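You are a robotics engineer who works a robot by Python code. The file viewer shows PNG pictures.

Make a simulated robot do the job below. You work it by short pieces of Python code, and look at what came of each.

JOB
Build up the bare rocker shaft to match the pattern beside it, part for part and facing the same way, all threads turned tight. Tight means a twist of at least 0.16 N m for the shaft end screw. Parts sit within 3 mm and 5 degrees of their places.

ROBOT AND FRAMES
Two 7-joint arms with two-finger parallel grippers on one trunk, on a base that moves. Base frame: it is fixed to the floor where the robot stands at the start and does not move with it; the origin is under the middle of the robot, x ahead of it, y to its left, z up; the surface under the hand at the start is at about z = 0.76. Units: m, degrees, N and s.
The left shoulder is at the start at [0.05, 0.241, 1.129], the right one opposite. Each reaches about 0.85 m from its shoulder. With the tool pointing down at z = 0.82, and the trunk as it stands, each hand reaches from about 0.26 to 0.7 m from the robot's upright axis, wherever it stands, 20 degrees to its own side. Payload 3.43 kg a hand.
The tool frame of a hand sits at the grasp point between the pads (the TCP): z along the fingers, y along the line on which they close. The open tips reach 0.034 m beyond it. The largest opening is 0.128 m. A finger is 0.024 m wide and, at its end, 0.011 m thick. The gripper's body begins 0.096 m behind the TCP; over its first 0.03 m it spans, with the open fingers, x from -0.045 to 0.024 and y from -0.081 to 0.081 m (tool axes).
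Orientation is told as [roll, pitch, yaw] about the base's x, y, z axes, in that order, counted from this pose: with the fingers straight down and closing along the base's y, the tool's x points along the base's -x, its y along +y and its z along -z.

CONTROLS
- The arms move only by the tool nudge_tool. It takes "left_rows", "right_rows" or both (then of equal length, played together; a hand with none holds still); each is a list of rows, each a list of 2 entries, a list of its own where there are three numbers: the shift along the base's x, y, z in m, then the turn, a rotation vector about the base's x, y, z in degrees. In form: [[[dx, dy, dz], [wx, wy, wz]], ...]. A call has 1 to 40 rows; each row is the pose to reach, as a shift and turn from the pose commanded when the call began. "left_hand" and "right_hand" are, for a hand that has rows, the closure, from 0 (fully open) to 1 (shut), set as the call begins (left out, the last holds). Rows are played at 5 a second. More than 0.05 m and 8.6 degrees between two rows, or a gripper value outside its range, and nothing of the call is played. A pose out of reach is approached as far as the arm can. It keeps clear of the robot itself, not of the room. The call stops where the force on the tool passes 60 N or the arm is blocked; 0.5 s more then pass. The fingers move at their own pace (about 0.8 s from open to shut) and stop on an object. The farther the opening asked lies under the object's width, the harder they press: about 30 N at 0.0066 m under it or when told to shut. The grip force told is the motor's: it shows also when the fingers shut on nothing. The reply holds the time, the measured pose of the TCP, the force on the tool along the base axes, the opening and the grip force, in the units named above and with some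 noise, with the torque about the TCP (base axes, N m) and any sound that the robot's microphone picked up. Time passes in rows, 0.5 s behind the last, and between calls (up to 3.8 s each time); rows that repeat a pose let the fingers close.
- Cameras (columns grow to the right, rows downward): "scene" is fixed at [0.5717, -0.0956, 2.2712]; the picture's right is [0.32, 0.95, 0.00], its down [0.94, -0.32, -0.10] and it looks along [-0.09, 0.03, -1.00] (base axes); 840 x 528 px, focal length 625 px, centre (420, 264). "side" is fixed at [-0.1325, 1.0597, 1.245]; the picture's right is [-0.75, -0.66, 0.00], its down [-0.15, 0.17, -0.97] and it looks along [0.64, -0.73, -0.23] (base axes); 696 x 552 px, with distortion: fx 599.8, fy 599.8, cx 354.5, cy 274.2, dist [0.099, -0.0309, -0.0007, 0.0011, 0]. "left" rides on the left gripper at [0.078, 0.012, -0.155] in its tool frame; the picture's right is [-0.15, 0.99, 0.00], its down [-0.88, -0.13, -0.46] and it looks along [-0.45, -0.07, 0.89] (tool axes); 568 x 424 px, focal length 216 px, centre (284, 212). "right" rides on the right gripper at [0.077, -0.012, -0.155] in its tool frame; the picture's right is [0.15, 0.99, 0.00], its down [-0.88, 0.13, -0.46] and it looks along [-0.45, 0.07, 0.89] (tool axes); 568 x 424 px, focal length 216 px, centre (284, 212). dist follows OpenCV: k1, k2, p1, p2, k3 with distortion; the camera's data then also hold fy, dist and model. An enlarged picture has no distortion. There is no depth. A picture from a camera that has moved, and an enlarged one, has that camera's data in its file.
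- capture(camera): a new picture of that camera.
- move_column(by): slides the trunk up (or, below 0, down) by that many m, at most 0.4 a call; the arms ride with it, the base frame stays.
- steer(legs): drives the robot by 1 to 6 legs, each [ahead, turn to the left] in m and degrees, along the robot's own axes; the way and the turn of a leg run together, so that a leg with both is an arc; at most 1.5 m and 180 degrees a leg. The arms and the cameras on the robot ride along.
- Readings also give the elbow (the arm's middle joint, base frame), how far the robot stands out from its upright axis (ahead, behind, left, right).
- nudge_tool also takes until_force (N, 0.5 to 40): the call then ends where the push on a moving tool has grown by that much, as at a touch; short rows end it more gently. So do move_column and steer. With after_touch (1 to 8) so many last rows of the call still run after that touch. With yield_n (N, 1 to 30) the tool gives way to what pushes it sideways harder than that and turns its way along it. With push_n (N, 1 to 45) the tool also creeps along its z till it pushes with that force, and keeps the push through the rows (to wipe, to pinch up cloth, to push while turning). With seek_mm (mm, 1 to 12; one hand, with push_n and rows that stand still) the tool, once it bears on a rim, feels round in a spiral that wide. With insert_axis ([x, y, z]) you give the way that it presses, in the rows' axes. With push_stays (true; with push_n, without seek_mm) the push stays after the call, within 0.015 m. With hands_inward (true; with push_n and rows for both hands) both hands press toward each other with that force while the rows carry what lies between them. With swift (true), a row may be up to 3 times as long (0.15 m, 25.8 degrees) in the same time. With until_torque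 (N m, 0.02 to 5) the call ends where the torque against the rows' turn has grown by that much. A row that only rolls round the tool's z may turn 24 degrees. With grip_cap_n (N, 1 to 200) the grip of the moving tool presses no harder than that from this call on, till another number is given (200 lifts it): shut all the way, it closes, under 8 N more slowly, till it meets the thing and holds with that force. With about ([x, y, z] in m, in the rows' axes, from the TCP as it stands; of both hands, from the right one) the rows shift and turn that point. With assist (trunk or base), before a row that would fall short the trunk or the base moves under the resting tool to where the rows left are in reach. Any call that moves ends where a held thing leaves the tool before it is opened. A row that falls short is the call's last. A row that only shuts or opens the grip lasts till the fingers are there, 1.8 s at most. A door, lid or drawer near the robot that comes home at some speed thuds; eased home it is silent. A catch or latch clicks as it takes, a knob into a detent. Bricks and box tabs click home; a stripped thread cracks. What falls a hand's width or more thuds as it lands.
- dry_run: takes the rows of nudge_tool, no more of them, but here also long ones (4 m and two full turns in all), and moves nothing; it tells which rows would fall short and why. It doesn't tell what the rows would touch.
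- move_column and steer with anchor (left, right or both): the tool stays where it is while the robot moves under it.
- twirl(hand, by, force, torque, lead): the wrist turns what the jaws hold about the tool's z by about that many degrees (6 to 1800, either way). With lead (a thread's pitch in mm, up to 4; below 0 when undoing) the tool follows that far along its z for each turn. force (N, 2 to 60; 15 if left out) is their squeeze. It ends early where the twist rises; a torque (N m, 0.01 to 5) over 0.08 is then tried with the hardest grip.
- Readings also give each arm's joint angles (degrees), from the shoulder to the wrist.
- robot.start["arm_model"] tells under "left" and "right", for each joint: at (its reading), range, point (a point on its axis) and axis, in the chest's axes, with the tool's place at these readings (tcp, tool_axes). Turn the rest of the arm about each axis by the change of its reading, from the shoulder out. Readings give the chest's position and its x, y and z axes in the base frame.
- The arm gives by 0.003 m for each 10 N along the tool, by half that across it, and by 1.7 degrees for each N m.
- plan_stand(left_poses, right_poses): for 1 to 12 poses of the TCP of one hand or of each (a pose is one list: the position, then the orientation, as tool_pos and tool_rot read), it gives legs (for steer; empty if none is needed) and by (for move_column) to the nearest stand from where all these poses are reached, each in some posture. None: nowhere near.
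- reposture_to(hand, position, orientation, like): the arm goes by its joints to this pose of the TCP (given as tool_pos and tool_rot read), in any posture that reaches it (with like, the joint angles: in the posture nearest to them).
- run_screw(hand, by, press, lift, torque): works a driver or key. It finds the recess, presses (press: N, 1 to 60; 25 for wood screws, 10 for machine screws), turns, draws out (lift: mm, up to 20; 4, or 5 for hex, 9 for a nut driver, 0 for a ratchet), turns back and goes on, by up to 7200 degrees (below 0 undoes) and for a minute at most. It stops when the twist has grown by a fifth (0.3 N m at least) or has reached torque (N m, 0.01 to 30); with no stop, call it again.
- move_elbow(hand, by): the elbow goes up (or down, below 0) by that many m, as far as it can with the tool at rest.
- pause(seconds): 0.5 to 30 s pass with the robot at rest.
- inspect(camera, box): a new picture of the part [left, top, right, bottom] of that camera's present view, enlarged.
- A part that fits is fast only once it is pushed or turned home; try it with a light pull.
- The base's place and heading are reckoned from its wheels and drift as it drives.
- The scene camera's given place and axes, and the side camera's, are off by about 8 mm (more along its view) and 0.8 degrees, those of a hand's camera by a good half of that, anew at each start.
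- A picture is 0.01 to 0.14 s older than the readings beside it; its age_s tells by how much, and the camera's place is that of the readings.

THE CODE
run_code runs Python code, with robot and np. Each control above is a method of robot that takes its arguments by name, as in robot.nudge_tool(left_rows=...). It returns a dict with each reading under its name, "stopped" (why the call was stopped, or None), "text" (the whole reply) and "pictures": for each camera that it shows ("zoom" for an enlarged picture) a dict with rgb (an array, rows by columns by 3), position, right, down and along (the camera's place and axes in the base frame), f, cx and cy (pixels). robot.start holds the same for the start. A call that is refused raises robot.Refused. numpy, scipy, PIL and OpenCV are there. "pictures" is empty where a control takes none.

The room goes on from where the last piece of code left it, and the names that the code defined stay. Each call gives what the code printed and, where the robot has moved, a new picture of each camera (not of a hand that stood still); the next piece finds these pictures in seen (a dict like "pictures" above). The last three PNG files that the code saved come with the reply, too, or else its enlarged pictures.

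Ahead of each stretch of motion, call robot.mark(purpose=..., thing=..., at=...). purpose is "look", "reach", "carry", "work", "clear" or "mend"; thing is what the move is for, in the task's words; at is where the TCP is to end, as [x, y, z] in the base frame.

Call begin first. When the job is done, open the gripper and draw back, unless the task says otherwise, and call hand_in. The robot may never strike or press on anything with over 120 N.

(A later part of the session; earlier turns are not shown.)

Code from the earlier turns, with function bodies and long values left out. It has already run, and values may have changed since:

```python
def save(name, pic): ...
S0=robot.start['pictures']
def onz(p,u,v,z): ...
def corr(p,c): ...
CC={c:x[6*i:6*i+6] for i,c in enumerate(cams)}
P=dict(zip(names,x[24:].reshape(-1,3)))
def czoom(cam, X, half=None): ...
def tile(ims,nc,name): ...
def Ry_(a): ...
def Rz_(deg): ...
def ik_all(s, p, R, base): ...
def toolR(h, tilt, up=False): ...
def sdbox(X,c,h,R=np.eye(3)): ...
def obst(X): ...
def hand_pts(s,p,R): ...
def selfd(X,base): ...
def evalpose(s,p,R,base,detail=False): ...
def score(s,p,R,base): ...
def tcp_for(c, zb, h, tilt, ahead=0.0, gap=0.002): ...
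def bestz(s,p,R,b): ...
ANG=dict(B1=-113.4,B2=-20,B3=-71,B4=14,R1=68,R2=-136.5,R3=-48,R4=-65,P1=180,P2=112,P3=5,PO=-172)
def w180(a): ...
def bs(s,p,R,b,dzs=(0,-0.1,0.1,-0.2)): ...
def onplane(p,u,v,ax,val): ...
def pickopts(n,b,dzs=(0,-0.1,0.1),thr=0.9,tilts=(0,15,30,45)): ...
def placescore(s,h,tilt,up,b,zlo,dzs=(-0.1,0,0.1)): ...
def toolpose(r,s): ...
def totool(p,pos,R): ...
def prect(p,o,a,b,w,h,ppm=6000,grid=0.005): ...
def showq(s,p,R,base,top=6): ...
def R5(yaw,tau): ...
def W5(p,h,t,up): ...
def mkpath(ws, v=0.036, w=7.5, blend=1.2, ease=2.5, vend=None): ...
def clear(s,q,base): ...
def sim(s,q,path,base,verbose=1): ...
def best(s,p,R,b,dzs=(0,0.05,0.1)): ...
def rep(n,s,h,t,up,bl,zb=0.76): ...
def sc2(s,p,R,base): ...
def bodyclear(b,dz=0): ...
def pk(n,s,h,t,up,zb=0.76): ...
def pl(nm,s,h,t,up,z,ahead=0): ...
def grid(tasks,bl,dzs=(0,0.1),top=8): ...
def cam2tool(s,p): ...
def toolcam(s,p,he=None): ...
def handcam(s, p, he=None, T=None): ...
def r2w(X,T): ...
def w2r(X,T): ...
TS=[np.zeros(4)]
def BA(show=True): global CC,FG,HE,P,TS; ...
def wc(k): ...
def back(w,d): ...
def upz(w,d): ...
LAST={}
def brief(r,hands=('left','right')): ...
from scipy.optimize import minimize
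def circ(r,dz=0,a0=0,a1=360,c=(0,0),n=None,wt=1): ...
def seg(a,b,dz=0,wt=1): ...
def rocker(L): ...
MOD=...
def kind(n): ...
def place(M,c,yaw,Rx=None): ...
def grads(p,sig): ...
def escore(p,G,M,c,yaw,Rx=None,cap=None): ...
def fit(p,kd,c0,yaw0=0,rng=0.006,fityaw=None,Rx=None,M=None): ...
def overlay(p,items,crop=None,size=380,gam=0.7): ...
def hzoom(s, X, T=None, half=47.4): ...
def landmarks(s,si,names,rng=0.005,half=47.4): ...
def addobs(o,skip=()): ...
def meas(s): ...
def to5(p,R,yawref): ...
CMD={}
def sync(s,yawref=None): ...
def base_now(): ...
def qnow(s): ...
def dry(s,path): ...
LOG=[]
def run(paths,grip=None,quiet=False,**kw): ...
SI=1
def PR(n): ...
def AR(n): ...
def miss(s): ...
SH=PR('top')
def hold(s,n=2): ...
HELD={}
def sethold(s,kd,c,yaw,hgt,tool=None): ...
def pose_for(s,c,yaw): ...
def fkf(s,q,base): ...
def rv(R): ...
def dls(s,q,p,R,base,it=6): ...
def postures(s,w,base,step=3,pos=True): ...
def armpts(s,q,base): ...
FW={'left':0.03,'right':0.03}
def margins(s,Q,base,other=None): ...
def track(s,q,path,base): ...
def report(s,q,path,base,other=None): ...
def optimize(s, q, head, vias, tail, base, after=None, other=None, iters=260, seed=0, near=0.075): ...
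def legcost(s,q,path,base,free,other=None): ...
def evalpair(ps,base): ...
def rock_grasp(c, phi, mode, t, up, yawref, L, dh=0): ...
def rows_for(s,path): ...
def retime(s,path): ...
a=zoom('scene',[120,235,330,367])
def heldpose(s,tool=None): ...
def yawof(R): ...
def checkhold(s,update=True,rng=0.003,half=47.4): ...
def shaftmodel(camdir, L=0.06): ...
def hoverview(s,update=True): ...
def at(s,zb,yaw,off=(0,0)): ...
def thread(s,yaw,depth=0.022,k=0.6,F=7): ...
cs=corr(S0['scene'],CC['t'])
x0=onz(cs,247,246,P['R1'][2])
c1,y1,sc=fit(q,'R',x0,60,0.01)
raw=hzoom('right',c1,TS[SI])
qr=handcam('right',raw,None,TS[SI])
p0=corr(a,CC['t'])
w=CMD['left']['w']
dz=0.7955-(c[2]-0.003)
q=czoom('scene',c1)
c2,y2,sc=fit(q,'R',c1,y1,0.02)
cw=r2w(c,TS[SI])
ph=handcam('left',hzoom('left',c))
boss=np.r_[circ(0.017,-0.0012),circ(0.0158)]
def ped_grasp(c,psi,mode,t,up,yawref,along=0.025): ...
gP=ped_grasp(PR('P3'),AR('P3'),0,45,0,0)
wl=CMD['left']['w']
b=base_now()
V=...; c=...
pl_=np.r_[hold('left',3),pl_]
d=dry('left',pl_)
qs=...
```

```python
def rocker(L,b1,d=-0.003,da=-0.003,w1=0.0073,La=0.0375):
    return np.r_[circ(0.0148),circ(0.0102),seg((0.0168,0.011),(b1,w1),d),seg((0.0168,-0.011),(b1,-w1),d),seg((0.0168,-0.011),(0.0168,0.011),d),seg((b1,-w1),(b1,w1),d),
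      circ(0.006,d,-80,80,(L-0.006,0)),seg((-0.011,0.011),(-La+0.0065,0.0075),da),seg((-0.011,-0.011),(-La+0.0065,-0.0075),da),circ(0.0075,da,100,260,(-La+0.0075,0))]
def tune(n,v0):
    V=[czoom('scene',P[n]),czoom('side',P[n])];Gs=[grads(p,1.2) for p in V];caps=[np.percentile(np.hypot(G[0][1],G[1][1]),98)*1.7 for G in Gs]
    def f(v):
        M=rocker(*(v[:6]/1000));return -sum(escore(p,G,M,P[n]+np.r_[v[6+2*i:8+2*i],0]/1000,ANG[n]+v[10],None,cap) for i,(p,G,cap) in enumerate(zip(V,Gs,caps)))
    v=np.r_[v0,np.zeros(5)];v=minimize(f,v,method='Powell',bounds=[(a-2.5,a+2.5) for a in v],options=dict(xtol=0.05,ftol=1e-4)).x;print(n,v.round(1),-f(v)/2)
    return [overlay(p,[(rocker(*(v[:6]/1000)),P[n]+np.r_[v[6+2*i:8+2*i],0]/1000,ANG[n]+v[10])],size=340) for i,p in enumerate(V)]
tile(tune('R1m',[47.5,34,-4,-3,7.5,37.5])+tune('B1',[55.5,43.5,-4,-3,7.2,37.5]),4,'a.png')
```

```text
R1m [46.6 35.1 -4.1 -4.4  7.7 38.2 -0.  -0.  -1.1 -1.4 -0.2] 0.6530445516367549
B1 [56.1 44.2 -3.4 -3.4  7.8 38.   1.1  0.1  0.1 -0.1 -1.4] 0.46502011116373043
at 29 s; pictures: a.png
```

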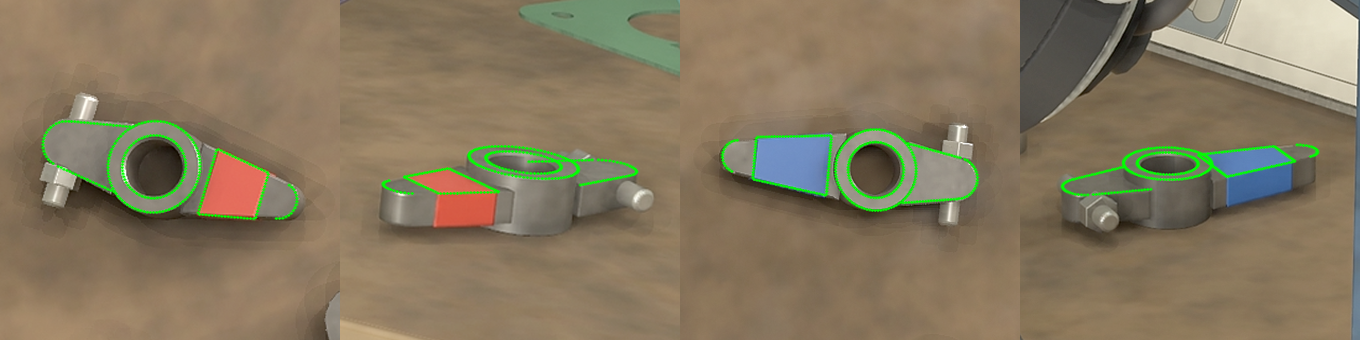

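```python
MOD['R']=rocker(0.047,0.035,-0.0037,-0.0037,0.0077,0.038);MOD['B']=rocker(0.056,0.044,-0.0037,-0.0037,0.0077,0.038)
LL=dict(R=0.047,B=0.056)
def refit(n,cam='scene',rng=0.008):
    q=czoom(cam,P[n]);c,y,sc=fit(q,kind(n),P[n],ANG.get(n,0),rng);print(' ',n,cam,'moved mm',((c-P[n])*1000).round(1),'yaw %.1f'%y,'score %.2f'%sc);return c,y,q
P['R1m'],ANG['R1m'],_=refit('R1m')
gR=rock_grasp(PR('R1m'),AR('R1m'),90,38,0,-202,0.047);wr=CMD['right']['w'];b=base_now();FW['right']=0.06
pa=mkpath([wr,back(gR,0.055),back(gR,0.015),gR],v=[0.03,0.02,0.007],blend=0.7,ease=1.5)
report('right',qnow('right'),pa,b);d=dry('right',pa);print(d)
def pregrip(s,n,g):
    p=handcam(s,hzoom(s,PR(n),None,55));c,y,sc=fit(p,kind(n),PR(n),AR(n) if n in ANG else 0,0.004)
    w=to5(*meas(s),g[3]);print(' seen vs map mm',((c-PR(n))*1000).round(1),'yaw %.1f'%(y-(AR(n) if n in ANG else 0)),'score %.2f'%sc,' hand vs plan',((w-g)[:3]*1000).round(1),(w-g)[3:].round(1))
    tile([overlay(p,[(kind(n),c,y),(kind(n),PR(n),AR(n) if n in ANG else 0)],size=520)],1,'a.png');return c,y
if d.startswith('every'):
    robot.mark(purpose='reach',thing='red rocker',at=gR[:3].round(4).tolist())
    r=run({'right':pa});c,y=pregrip('right','R1m',gR)
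```

```text
R1m scene moved mm [-0. -0.  0.] yaw 56.1 score 0.78
 n=8 err 0.0006 jm [ 84.  45.  15.  53.  99.  27. 142.] dq 7 end [  84.  100. -132.   91.  -62.   73.   29.] E [ 0.2  -0.51  1.21] {'f_table': (0.002, 7)}
every row is in reach
t 31.0 stopped: None base [0.0001, 0.0029, 20.8] chest [0.0005, -0.0, 1.2214]
  right [0.2846, -0.4109, 0.7963] [0.1, -38.0, 146.3] F [-0.1, 0.1, 0.0] M [0.02, 0.05, -0.02] w 0.1041 0.1 q [79.2, 98.0, -129.9, 89.9, -60.4, 70.8, 28.2] E [0.2133, -0.5065, 1.2144]
  extra {"right joints allow a turn about the tool's z of": [140.0, -200.0]}
   right miss mm [1.2 0.8 0.1] deg [-0.03  0.04  0.1 ]
 seen vs map mm [2.9 0.4 0. ] yaw 0.2 score 0.49  hand vs plan [1.2 0.8 0.1] [0.1 0. ]
at 31 s; pictures: scene, right, side, a.png
```

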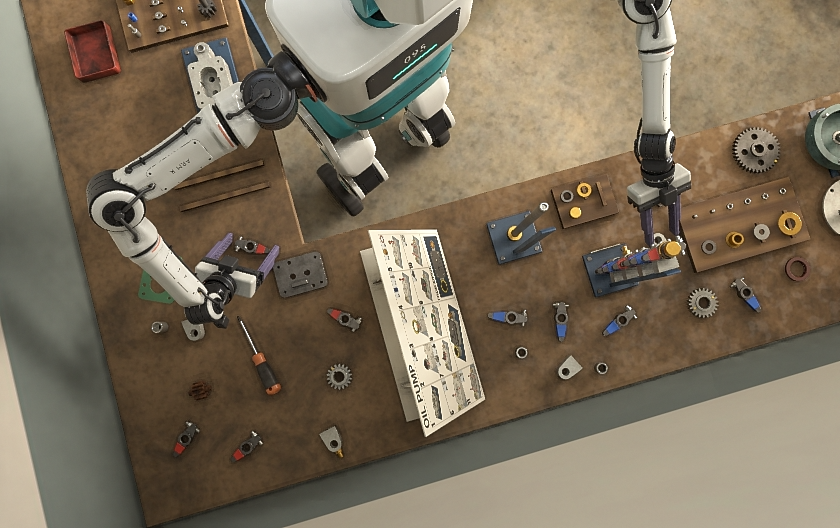

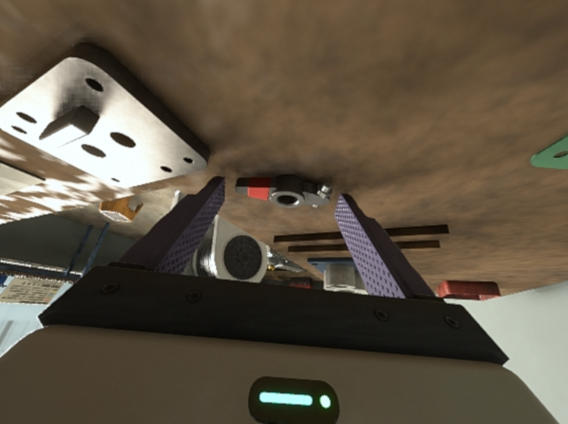

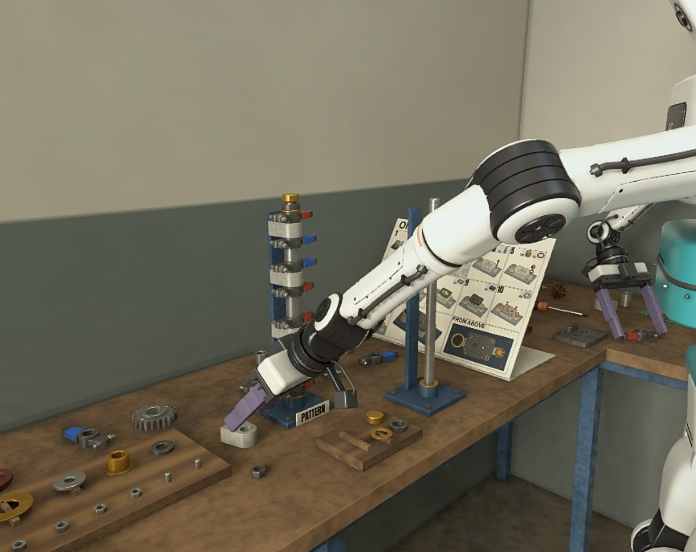

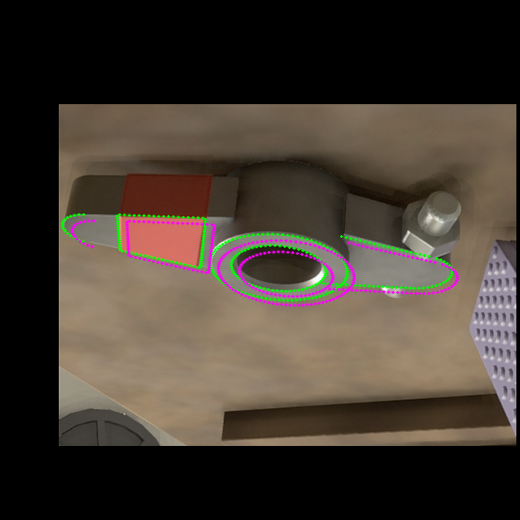

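```python
def fingermodel(w):
    L=[]
    for sg in(1,-1):
        y=sg*(w/2+0.0009)
        pts=[(0.0116,y,-0.02),(0.0116,y,0.034),(-0.0116,y,0.034),(-0.0116,y,-0.02)]
        pts2=[(0.0116,y+sg*0.009,0.01),(0.0116,y+sg*0.009,0.033),(-0.0116,y+sg*0.009,0.033),(-0.0116,y+sg*0.009,0.01)]
        for ps in(pts,pts2):
            for a,b_ in zip(ps[:-1],ps[1:]):
                a=np.array(a);b_=np.array(b_);n=int(np.linalg.norm(b_-a)/0.001);t=np.linspace(0,1,n)[:,None]
                L.append(np.c_[a+(b_-a)*t,np.tile((b_-a)/np.linalg.norm(b_-a),(n,1)),np.ones(n)])
    return np.concatenate(L)
def showfingers(s,name='a.png',size=600,extra=()):
    t,R=meas(s);T=TS[SI];tw=r2w(t,T);Rw=Rz_(np.degrees(T[3]))@R;M=fingermodel(LAST[s+'_grip_width']);ims=[]
    for cam in('scene','side'):
        q=czoom(cam,tw+Rw@[0,0,0.02]);ims.append(overlay(q,[(M,tw,0,Rw)]+list(extra),size=size))
    tile(ims,2,name)
showfingers('right',size=700,extra=[('R',P['R1m'],ANG['R1m'])])
```

```text
at 31 s; pictures: a.png
```

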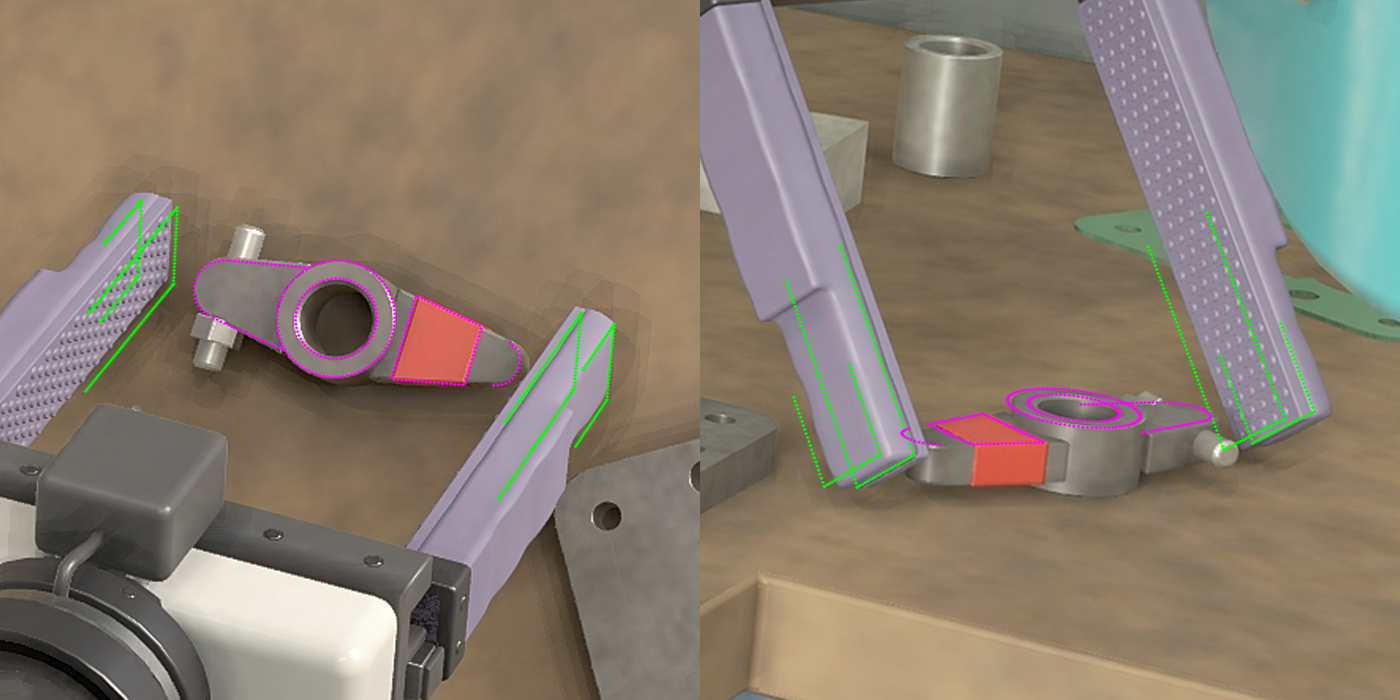

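```python
def grasp(s,n,c,y,hgt,cap=30,rows=3):
    r=run({s:hold(s,rows)},{s:0.0},grip_cap_n=cap)
    raw=hzoom(s,c,None,55);p=handcam(s,raw);cf,yf,sc=fit(p,kind(n),c,y,0.003)
    print(' on closing moved mm',((cf-c)*1000).round(1),'turn %.1f'%(yf-y),'score %.2f'%sc)
    sethold(s,kind(n),cf,yf,hgt,cam2tool(s,raw));print(' cl mm',(HELD[s]['cl']*1000).round(1),'tau %.2f dyaw %.2f'%(HELD[s]['tau'],HELD[s]['dyaw']))
    tile([overlay(p,[(kind(n),cf,yf)],size=420)],1,'a.png')
grasp('right','R1m',c,y,0.018)
FYW=np.mean([np.degrees(np.arctan2(*(P[b_]-P[a])[1::-1])) for a,b_ in(('boltA','boltD'),('boltB','boltC'))]+[np.degrees(np.arctan2(*(P[b_]-P[a])[1::-1]))-90 for a,b_ in(('boltA','boltB'),('boltD','boltC'))]);print('fixture yaw',FYW)
# the pattern's top rocker, for the wanted direction
x=np.r_[P['ptop'][:2],P['ptop'][2]-0.027];q=czoom('scene',x);Mp=MOD['R'][len(circ(0.0148))+len(circ(0.0102)):]
cp,yp,sc=fit(q,'R',x,-92.5,0.002,M=Mp);print('pattern rocker',cp-x,yp,sc)
tile([overlay(q,[(Mp,cp,yp)],size=420)],1,'b.png')
```

```text
t 32.1 stopped: None base [0.0001, 0.0029, 20.8] chest [0.0005, -0.0, 1.2214]
  right [0.2847, -0.4109, 0.7963] [0.2, -38.0, 146.2] F [-0.1, 0.5, 0.1] M [-0.01, 0.02, 0.01] w 0.0841 29.6 q [79.2, 98.0, -129.8, 89.9, -60.5, 70.8, 28.3] E [0.2133, -0.5065, 1.2144]
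  extra {"right joints allow a turn about the tool's z of": [140.0, -200.0]}
   right miss mm [1.3 0.8 0.1] deg [-0.09  0.04  0.08]
 on closing moved mm [ 0.3 -0.4  0. ] turn 0.1 score 0.47
 cl mm [ 3.1  4.3 21.1] tau 37.99 dyaw 89.83
fixture yaw -2.8819877636858666
pattern rocker [ 0.0009 -0.      0.    ] -92.4512301457983 0.5113096858146158
at 32 s; pictures: scene, right, side, a.png, b.png
```

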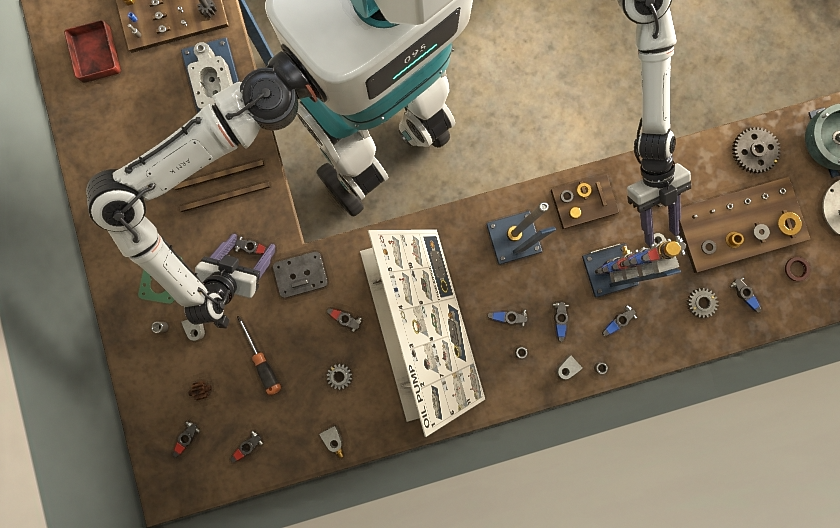

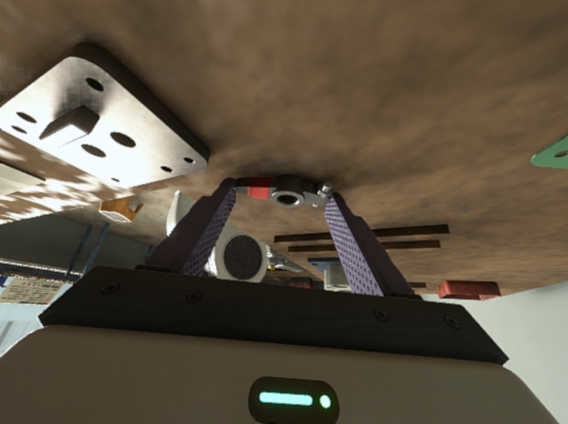

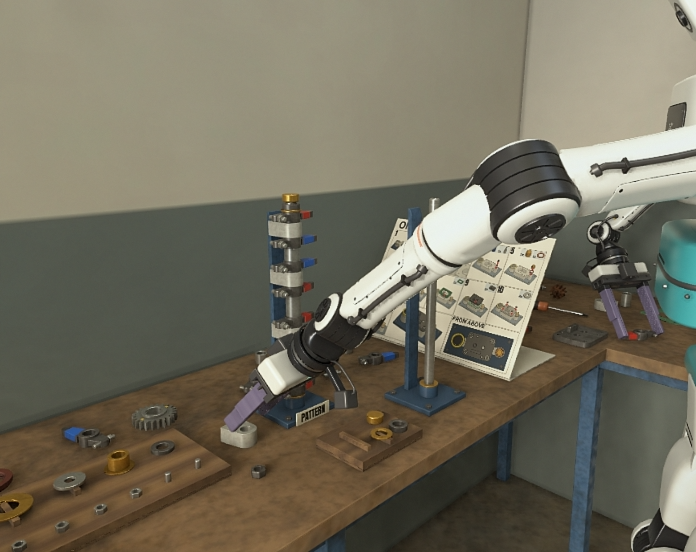

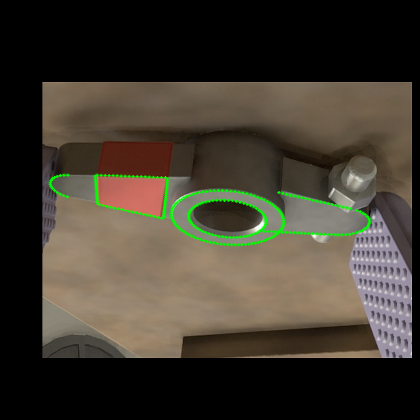

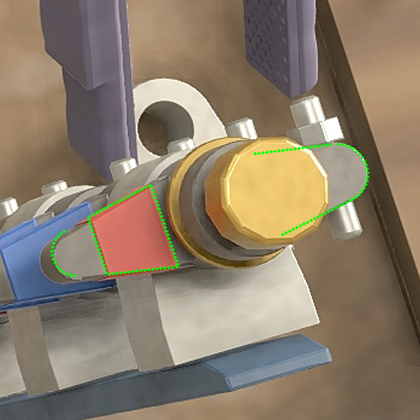

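```python
FYW=-2.8
def oth(s):
    o='left' if s=='right' else 'right';return armpts(o,qnow(o),base_now())
def yaw_place(s,yawref):
    H=HELD[s];want=FYW-np.degrees(TS[SI][3])-(90 if H['kind'] in'RB' else 0);return yawref+w180(want+H['dyaw']-yawref)
def plan_carry(s,yaw,zb,vias,lift=0.04,iters=300,seed=0,come=None):
    w=CMD[s]['w'];b=base_now();top=at(s,SH[2]+0.012,yaw);bot=at(s,zb,yaw);sl=mkpath([top,bot])
    d=(np.array(vias[-1][:2])-top[:2]) if come is None else np.array(come,float);d/=np.linalg.norm(d)
    p,V,c=optimize(s,qnow(s),[w,upz(w,lift)],vias,[upz(top,0.035)+np.r_[0.05*d,0,0,0],upz(top,0.02),top],b,after=sl,other=oth(s),iters=iters,seed=seed)
    p=retime(s,p);print(' cost %.1f'%c,V.round(3).tolist());q=report(s,qnow(s),p,b,oth(s));report(s,q,sl,b,oth(s))
    rel=p[:,:3]-top[:3];near=np.hypot(rel[:,0],rel[:,1])<0.09;print(' lowest near the shaft %.3f'%rel[near,2].min())
    return p,bot
yp=yaw_place('right',0);print(yp)
pb,botR=plan_carry('right',yp,0.7925,[[0.36,-0.33,0.98,-150,22],[0.5,-0.1,1.15,-55,15]],iters=400)
print(dry('right',np.r_[pb,mkpath([pb[-1],botR])]))
```

```text
-2.721218136897164
 cost 9.9 [[0.407, -0.325, 0.948, -140.222, 18.305], [0.417, -0.179, 1.12, -55.395, -27.927]]
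 n=43 err 0.0003 jm [ 48.  21.  18.  12.  69.   9. 101.] dq 7 end [120.  -2. -94.  89. -95. 100. -70.] E [ 0.37 -0.09  1.37] {'f_shaft': (0.036, 40), 'f_board': (0.044, 23), 'f_table': (0.007, 0)}
 n=13 err 0.0007 jm [ 51.  11.  22.  49.  41.  15. 103.] dq 4 end [  85.  -12. -125.   82. -123.   78.  -47.] E [ 0.38 -0.03  1.19] {'h_shaft': (0.025, 7), 'f_shaft': (0.031, 1), 'f_post': (0.036, 3), 'f_table': (0.034, 12)}
 lowest near the shaft 0.000
every row is in reach
at 32 s; pictures: scene, side
```

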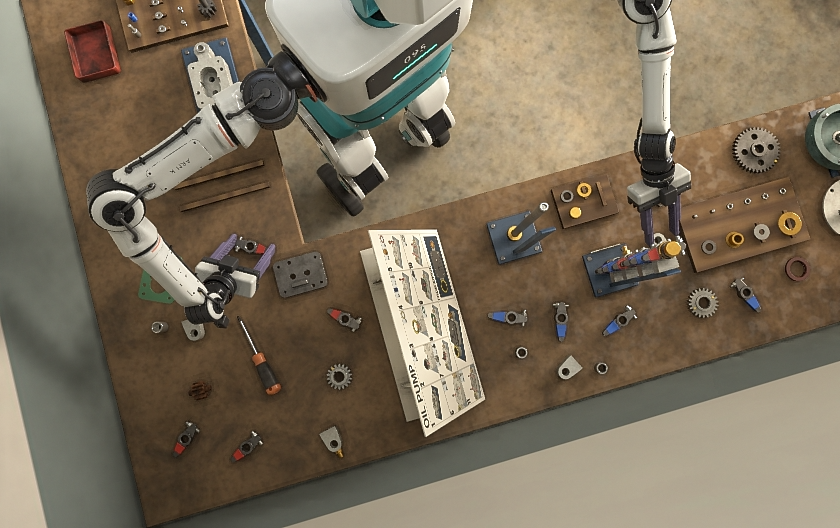

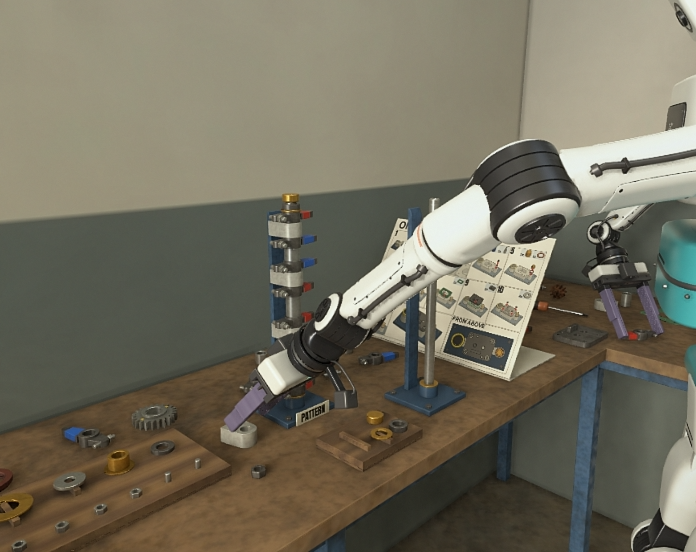

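```python
def fit40(s,path,n=40):
    if len(path)<=n: return path
    full=np.r_[CMD[s]['w'][None],path];u=np.linspace(0,len(full)-1,n+1)
    return np.stack([np.interp(u,np.arange(len(full)),full[:,i]) for i in range(5)],1)[1:]
def go(s,path,grip=None,**kw):
    g_={s:grip} if grip is not None else None
    if len(path)<=46:
        try: return run({s:fit40(s,path)},g_,**kw)
        except robot.Refused as e:
            print('refused:',e)
            if len(path)<=40: raise
    k=len(path)//2;r=run({s:path[:k]},g_,quiet=True,**kw)
    return r if r['stopped'] else run({s:path[k:]},**kw)
robot.mark(purpose='carry',thing='red rocker',at=botR[:3].round(4).tolist())
r=go('right',pb)
cf,yf=hoverview('right')
```

```text
t 40.4 stopped: None base [0.0001, 0.0029, 20.8] chest [0.0009, 0.0005, 1.219]
  right [0.4341, 0.1953, 1.1769] [0.4, -38.0, -3.1] F [0.3, 0.9, -1.6] M [0.0, 0.04, -0.02] w 0.0841 29.8 q [124.8, -1.9, -98.6, 89.6, -90.4, 95.5, -69.2] E [0.3585, -0.089, 1.3967]
  extra {"right joints allow a turn about the tool's z of": [240.0, -100.0]}
   right miss mm [-1.5 -0.1 -1.5] deg [ 0.42 -0.03 -0.3 ]
 in hand: shift mm [-0.3 -0.  -0. ] turn -0.7 score 0.42 lean deg [-0.02 -0.32]
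 part - shaft mm [-1.7 -0.  28.5] yaw -93.6
at 40 s; pictures: scene, right, side, a.png
```

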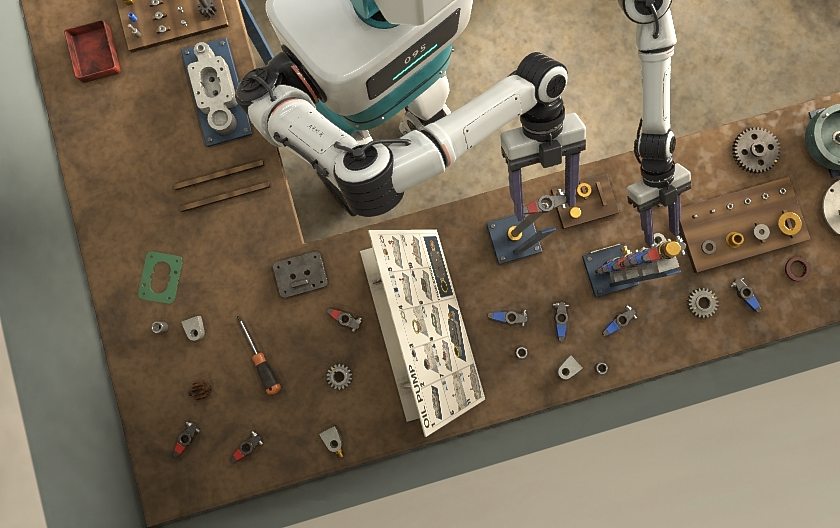

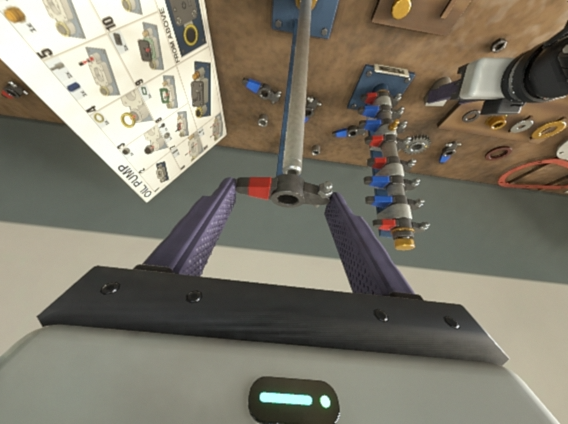

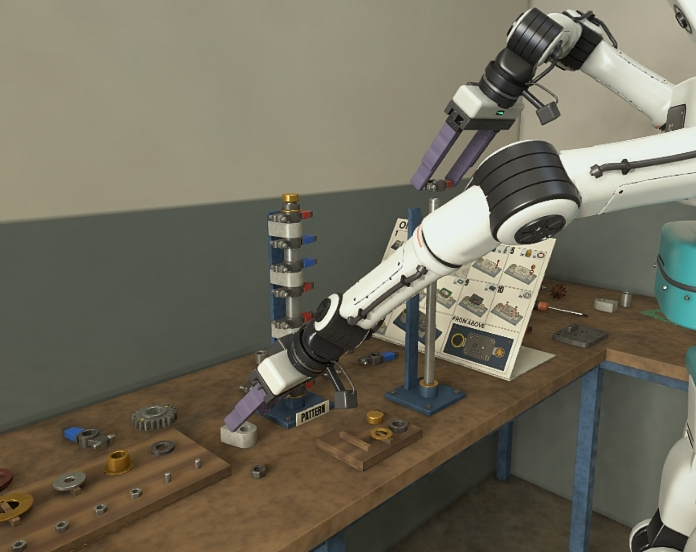

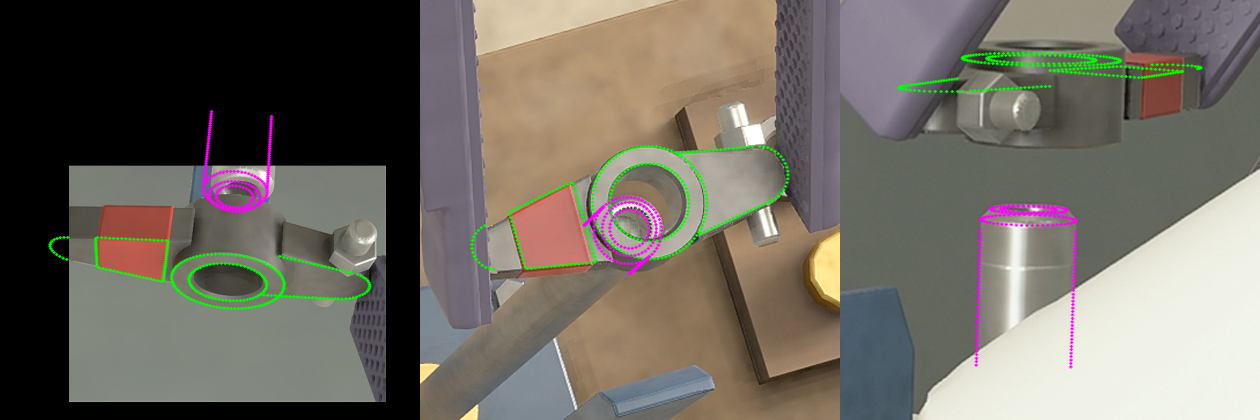

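```python
RAD=dict(R=0.015,B=0.015,S=0.013,W=0.017,col=0.015,P=0.017,scr=0.0135)
def sidemodel(kd,hgt,view,yaw):
    # adds upright outlines and the near bottom rim, in the part's frame
    r=RAD[kd];a=np.degrees(np.arctan2(view[1],view[0]))-yaw;L=[MOD[kd]]
    for sg in(90,-90):
        if kd=='P' and np.cos(np.radians(a+sg))>0: continue
        n=max(2,int(hgt/0.001));L.append(np.c_[np.full(n,r*np.cos(np.radians(a+sg))),np.full(n,r*np.sin(np.radians(a+sg))),-np.linspace(0.001,hgt-0.001,n),np.tile([0,0,1,1.5],(n,1))])
    M=circ(r,-hgt,a+100,a+260,wt=1.5)
    L.append(M[M[:,0]<0] if kd=='P' else M);return np.concatenate(L)
def fixedfit(kd,hgt,cw,yw,Rx=None,cams=('scene','side'),name='b.png',show=True):
    V=[czoom(c,cw) for c in cams];Ms=[sidemodel(kd,hgt,cw-p['position'],yw) if c=='side' else MOD[kd] for c,p in zip(cams,V)];v=np.zeros(4);fy=kd in'RBP'
    for sg in(2.5,1.1):
        Gs=[grads(p,sg) for p in V];caps=[np.percentile(np.hypot(G[0][1],G[1][1]),98)*1.7 for G in Gs]
        f=lambda v:-sum(escore(p,G,M,cw+v[:3]/1000,yw+v[3]*fy,Rx,cap) for p,G,M,cap in zip(V,Gs,Ms,caps))
        if sg>2:
            v=min((np.array([x,y,z,0.]) for x in np.arange(-3,3.1,1) for y in np.arange(-3,3.1,1) for z in np.arange(-3,3.1,1)),key=f)
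        v=minimize(f,v,method='Nelder-Mead',options=dict(xatol=0.02,fatol=1e-5,initial_simplex=v+np.r_[np.zeros((1,4)),np.diag([0.4,0.4,0.4,1])])).x
    c=cw+v[:3]/1000;y=yw+v[3]*fy
    ims=[overlay(p,[(M,c,y,Rx)],size=400) for p,M in zip(V,Ms)]
    print(' fixed cams: shift mm',v[:3].round(1),'yaw %.1f'%y,'score %.2f'%(-f(v)/len(V)),' part - shaft top mm',((c-P['top'])*1000).round(1))
    if show: tile(ims,2,name)
    return c,y,ims
cw,yw,_=fixedfit('R',0.018,r2w(cf,TS[SI]),yf+np.degrees(TS[SI][3]))
raw=hzoom('right',SH+[0,0,0.005]);p=handcam('right',raw);M=shaftmodel(SH-p['position'],0.04)
cs_,_,sc=fit(p,'top',SH,0,0.005,M=M);print('shaft by hand cam',(cs_-SH)*1000,sc)
tile([overlay(p,[(M,cs_,0)],size=420)],1,'a.png')
```

```text
fixed cams: shift mm [ 0.3 -1.3  2.6] yaw -94.0 score 0.49  part - shaft top mm [-1.4 -1.3 31.1]
shaft by hand cam [-2.4117  1.7709  0.    ] 0.538749976310286
at 40 s; pictures: b.png, a.png
```

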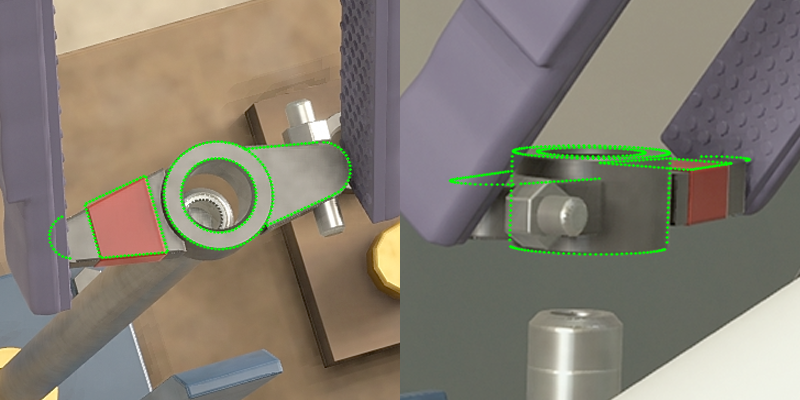

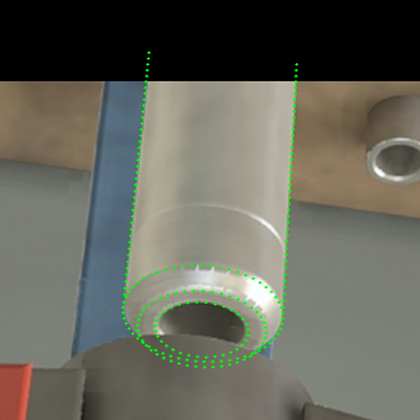

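```python
SHO={'left':np.zeros(3),'right':np.array([-0.0003,0.0015,-0.0022])}
def at(s,zb,yaw,off=(0,0)): return pose_for(s,np.r_[SH[:2]+np.array(off),zb+HELD[s]['h']]+SHO[s],yaw)
def thread(s,yaw,depth=0.022,k=0.6,F=8):
    m=miss(s);m[2]=0;m[3:]*=0.5
    w1=at(s,SH[2]+0.005,yaw)-k*m;w2=at(s,SH[2]-depth,yaw)-k*m*0.7
    r=run({s:mkpath([CMD[s]['w'],w1,w2],v=0.005,blend=0.4,ease=1)},until_force=F)
    c,R=heldpose(s);print(' part - shaft mm',((c-SH-SHO[s])*1000).round(1),'yaw %.1f'%yawof(R));return r
yp=yaw_place('right',0);print(yp)
r=thread('right',yp)
cf,yf,Rx,p=checkhold('right',False,half=55);tile([overlay(p,[('R',cf,yf,Rx)],size=420)],1,'a.png')
w=CMD['right']['w'];botR=upz(w,at('right',0.7925,yp)[2]-w[2]);report('right',qnow('right'),mkpath([w,botR]),base_now(),oth('right'))
```

```text
-2.0216884990316544
t 42.5 stopped: stopped in row 8 (right hand): the force on the tool changed by as much as was asked; the commanded pose now lies on the row's line, as far along as the tool got base [0.0001, 0.0029, 20.8] chest [0.0009, 0.0, 1.219]
  right [0.4362, 0.1953, 1.1548] [-0.2, -37.8, -1.9] F [-0.5, -1.2, -0.8] M [-0.05, 0.01, -0.01] w 0.0841 30.0 q [122.8, -2.1, -100.1, 90.8, -92.1, 93.8, -68.2] E [0.3654, -0.0857, 1.3841]
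  extra {"right joints allow a turn about the tool's z of": [240.0, -100.0]}
   right miss mm [ 1.2  0.7 13.1] deg [-0.03  0.25 -0.04]
 part - shaft mm [1.7 0.7 9.1] yaw -92.5
 in hand: shift mm [ 0.1  0.  -0. ] turn 0.2 score 0.45 lean deg [0.25 0.12]
 n=12 err 0.0006 jm [ 48.   8.  17.  49.  45.  22. 104.] dq 4 end [  89.  -15. -130.   82. -119.   74.  -46.] E [ 0.38 -0.02  1.2 ] {'h_shaft': (0.023, 6), 'f_shaft': (0.033, 10), 'f_post': (0.038, 3), 'f_table': (0.032, 11), 'a_self': (0.044, 11)}
at 43 s; pictures: scene, right, side, a.png
```

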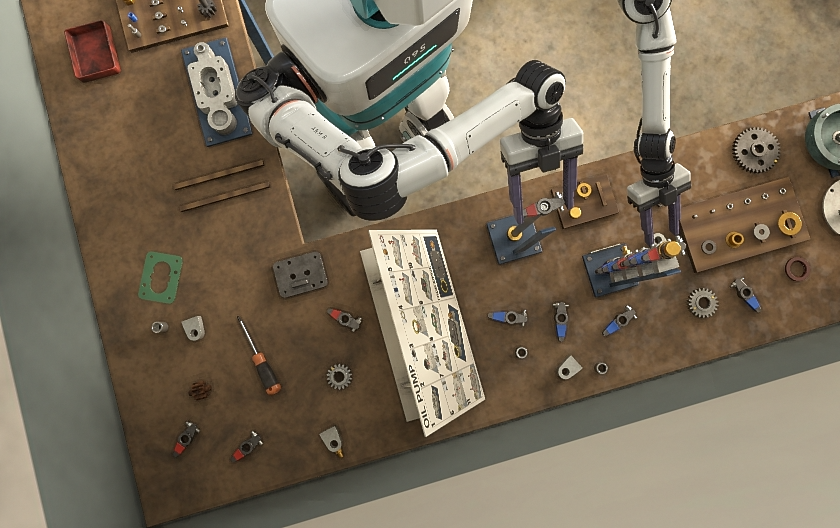

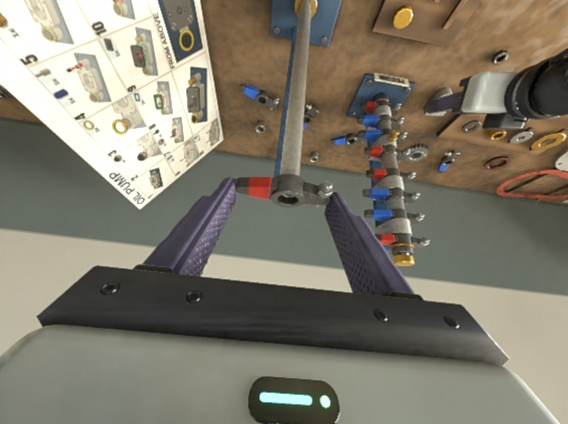

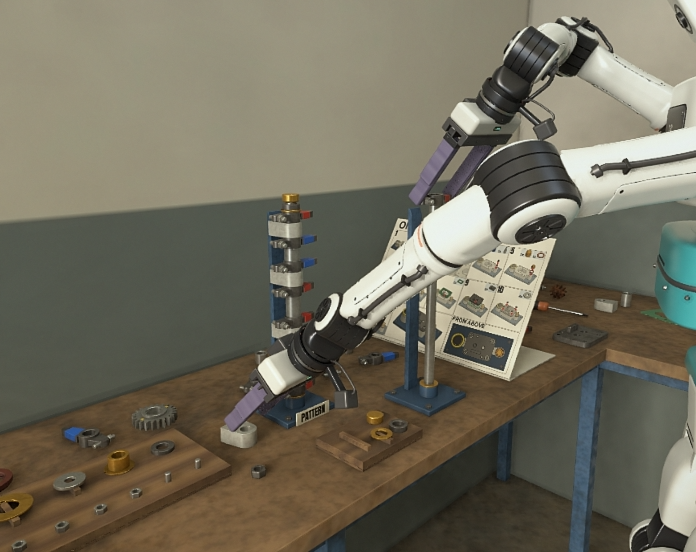

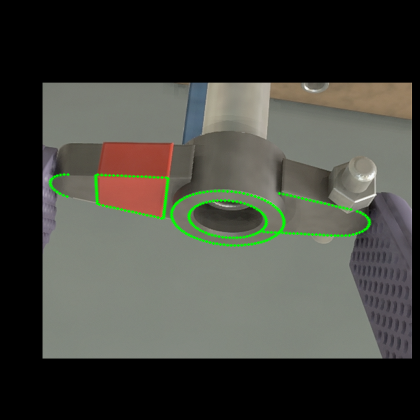

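```python
cw,yw,_=fixedfit('R',0.018,r2w(cf-SHO['right'],TS[SI]),yf+np.degrees(TS[SI][3]),name='a.png')
print(LAST['right_contact_force'],miss('right'))
```

```text
fixed cams: shift mm [-1.8  0.1 -1.7] yaw -92.8 score 0.46  part - shaft top mm [0.  0.9 7.3]
[-0.5, -1.2, -0.8] [0. 0. 0. 0. 0.]
at 43 s; pictures: a.png
```

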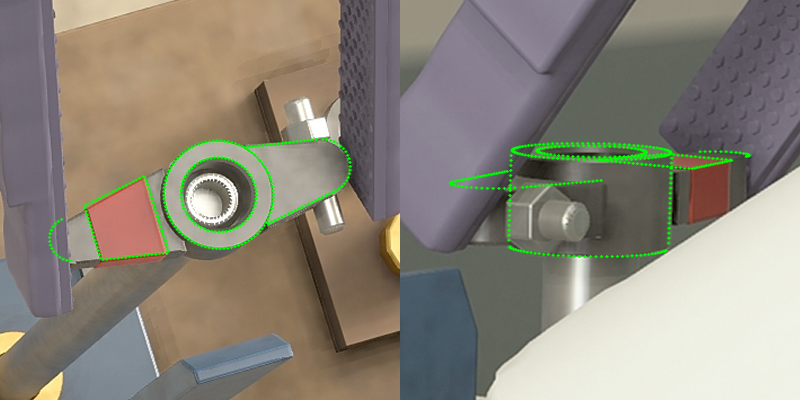

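```python
def onpath(full,p):
    best=(9,None)
    for a,b_ in zip(full[:-1],full[1:]):
        d=b_[:3]-a[:3];t=np.clip((p-a[:3])@d/max(d@d,1e-12),0,1);w=a+(b_-a)*t;e=np.linalg.norm(w[:3]-p)
        if e<best[0]: best=(e,w)
    return best[1]
def setcmd(s,w): CMD[s]=dict(p=w[:3].copy(),R=R5(w[3],w[4]),w=w.copy())
setcmd('right',onpath(LOG[-1][2],meas('right')[0]));print(miss('right'))
_run=run
def run(paths,grip=None,quiet=False,**kw):
    w0={s:CMD[s]['w'].copy() for s in paths};r=_run(paths,grip,quiet,**kw)
    if r['stopped'] and "lies on the row's line" in r['stopped']:
        for s,p in paths.items(): setcmd(s,onpath(np.r_[w0[s][None],p],meas(s)[0]))
    return r
def zbot(s): return heldpose(s)[0][2]-HELD[s]['h']
def slide(s,zseat,gap=0.008,v=0.028,lat=(0,0)):
    w=CMD[s]['w'];dz=zseat+gap-zbot(s)
    r=run({s:mkpath([w,upz(w,dz)+np.r_[lat,0,0,0]],v=v,ease=3.5)});print(' bottom at %.4f'%zbot(s));return r
def seat(s,d=0.013,F=5):
    w=CMD[s]['w'];n=int(d/0.0022)+1
    r=run({s:np.array([upz(w,-d*(i+1)/n) for i in range(n)])},until_force=F);c,R=heldpose(s);print(' bottom at %.4f yaw %.1f'%(zbot(s),yawof(R)));return r
r=slide('right',0.7925)
if not r['stopped'] and np.linalg.norm(LAST['right_contact_force'])<12: r=seat('right')
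cf,yf,Rx,p=checkhold('right',False,half=55)
cw,yw,ims=fixedfit('R',0.018,r2w(cf-[0,0.0014,0],TS[SI]),yf+np.degrees(TS[SI][3]),show=False);print(cw)
tile([overlay(p,[('R',cf,yf,Rx)],size=400)]+ims,3,'a.png')
```

```text
[ 0.001   0.0007 -0.     -0.0534 -0.2469]
t 45.9 stopped: None base [0.0001, 0.0029, 20.8] chest [-0.0003, 0.0002, 1.2245]
  right [0.4349, 0.1968, 0.8359] [-0.2, -38.0, -2.1] F [-0.5, -3.2, -0.8] M [-0.09, 0.02, -0.05] w 0.0841 30.5 q [84.8, -10.9, -123.4, 82.9, -124.6, 79.8, -48.7] E [0.3878, -0.0352, 1.1881]
  extra {"right joints allow a turn about the tool's z of": [240.0, -90.0]}
   right miss mm [-0.6 -0.7  0.2] deg [-0.16  0.02 -0.28]
 bottom at 0.8008
t 47.5 stopped: stopped in row 6 (right hand): the force on the tool changed by as much as was asked; the commanded pose now lies on the row's line, as far along as the tool got base [0.0001, 0.0029, 20.8] chest [-0.0004, 0.0, 1.2269]
  right [0.4346, 0.1951, 0.8282] [0.0, -37.8, -2.1] F [-1.1, -0.7, 1.0] M [0.0, -0.02, 0.02] w 0.0841 29.3 q [81.1, -9.6, -121.6, 81.8, -128.6, 81.0, -50.0] E [0.3851, -0.0385, 1.172]
  extra {"right joints allow a turn about the tool's z of": [240.0, -100.0]}
   right miss mm [-0.4 -0.7  5.8] deg [ 0.05  0.13 -0.08]
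 bottom at 0.7934 yaw -92.6
 in hand: shift mm [ 0.1  0.  -0. ] turn -0.1 score 0.37 lean deg [0.13 0.05]
 fixed cams: shift mm [ 0.1  1.2 -0.9] yaw -93.0 score 0.34  part - shaft top mm [   0.2    0.7 -319.2]
[0.4469 0.1959 0.8091]
at 48 s; pictures: scene, right, side, a.png
```

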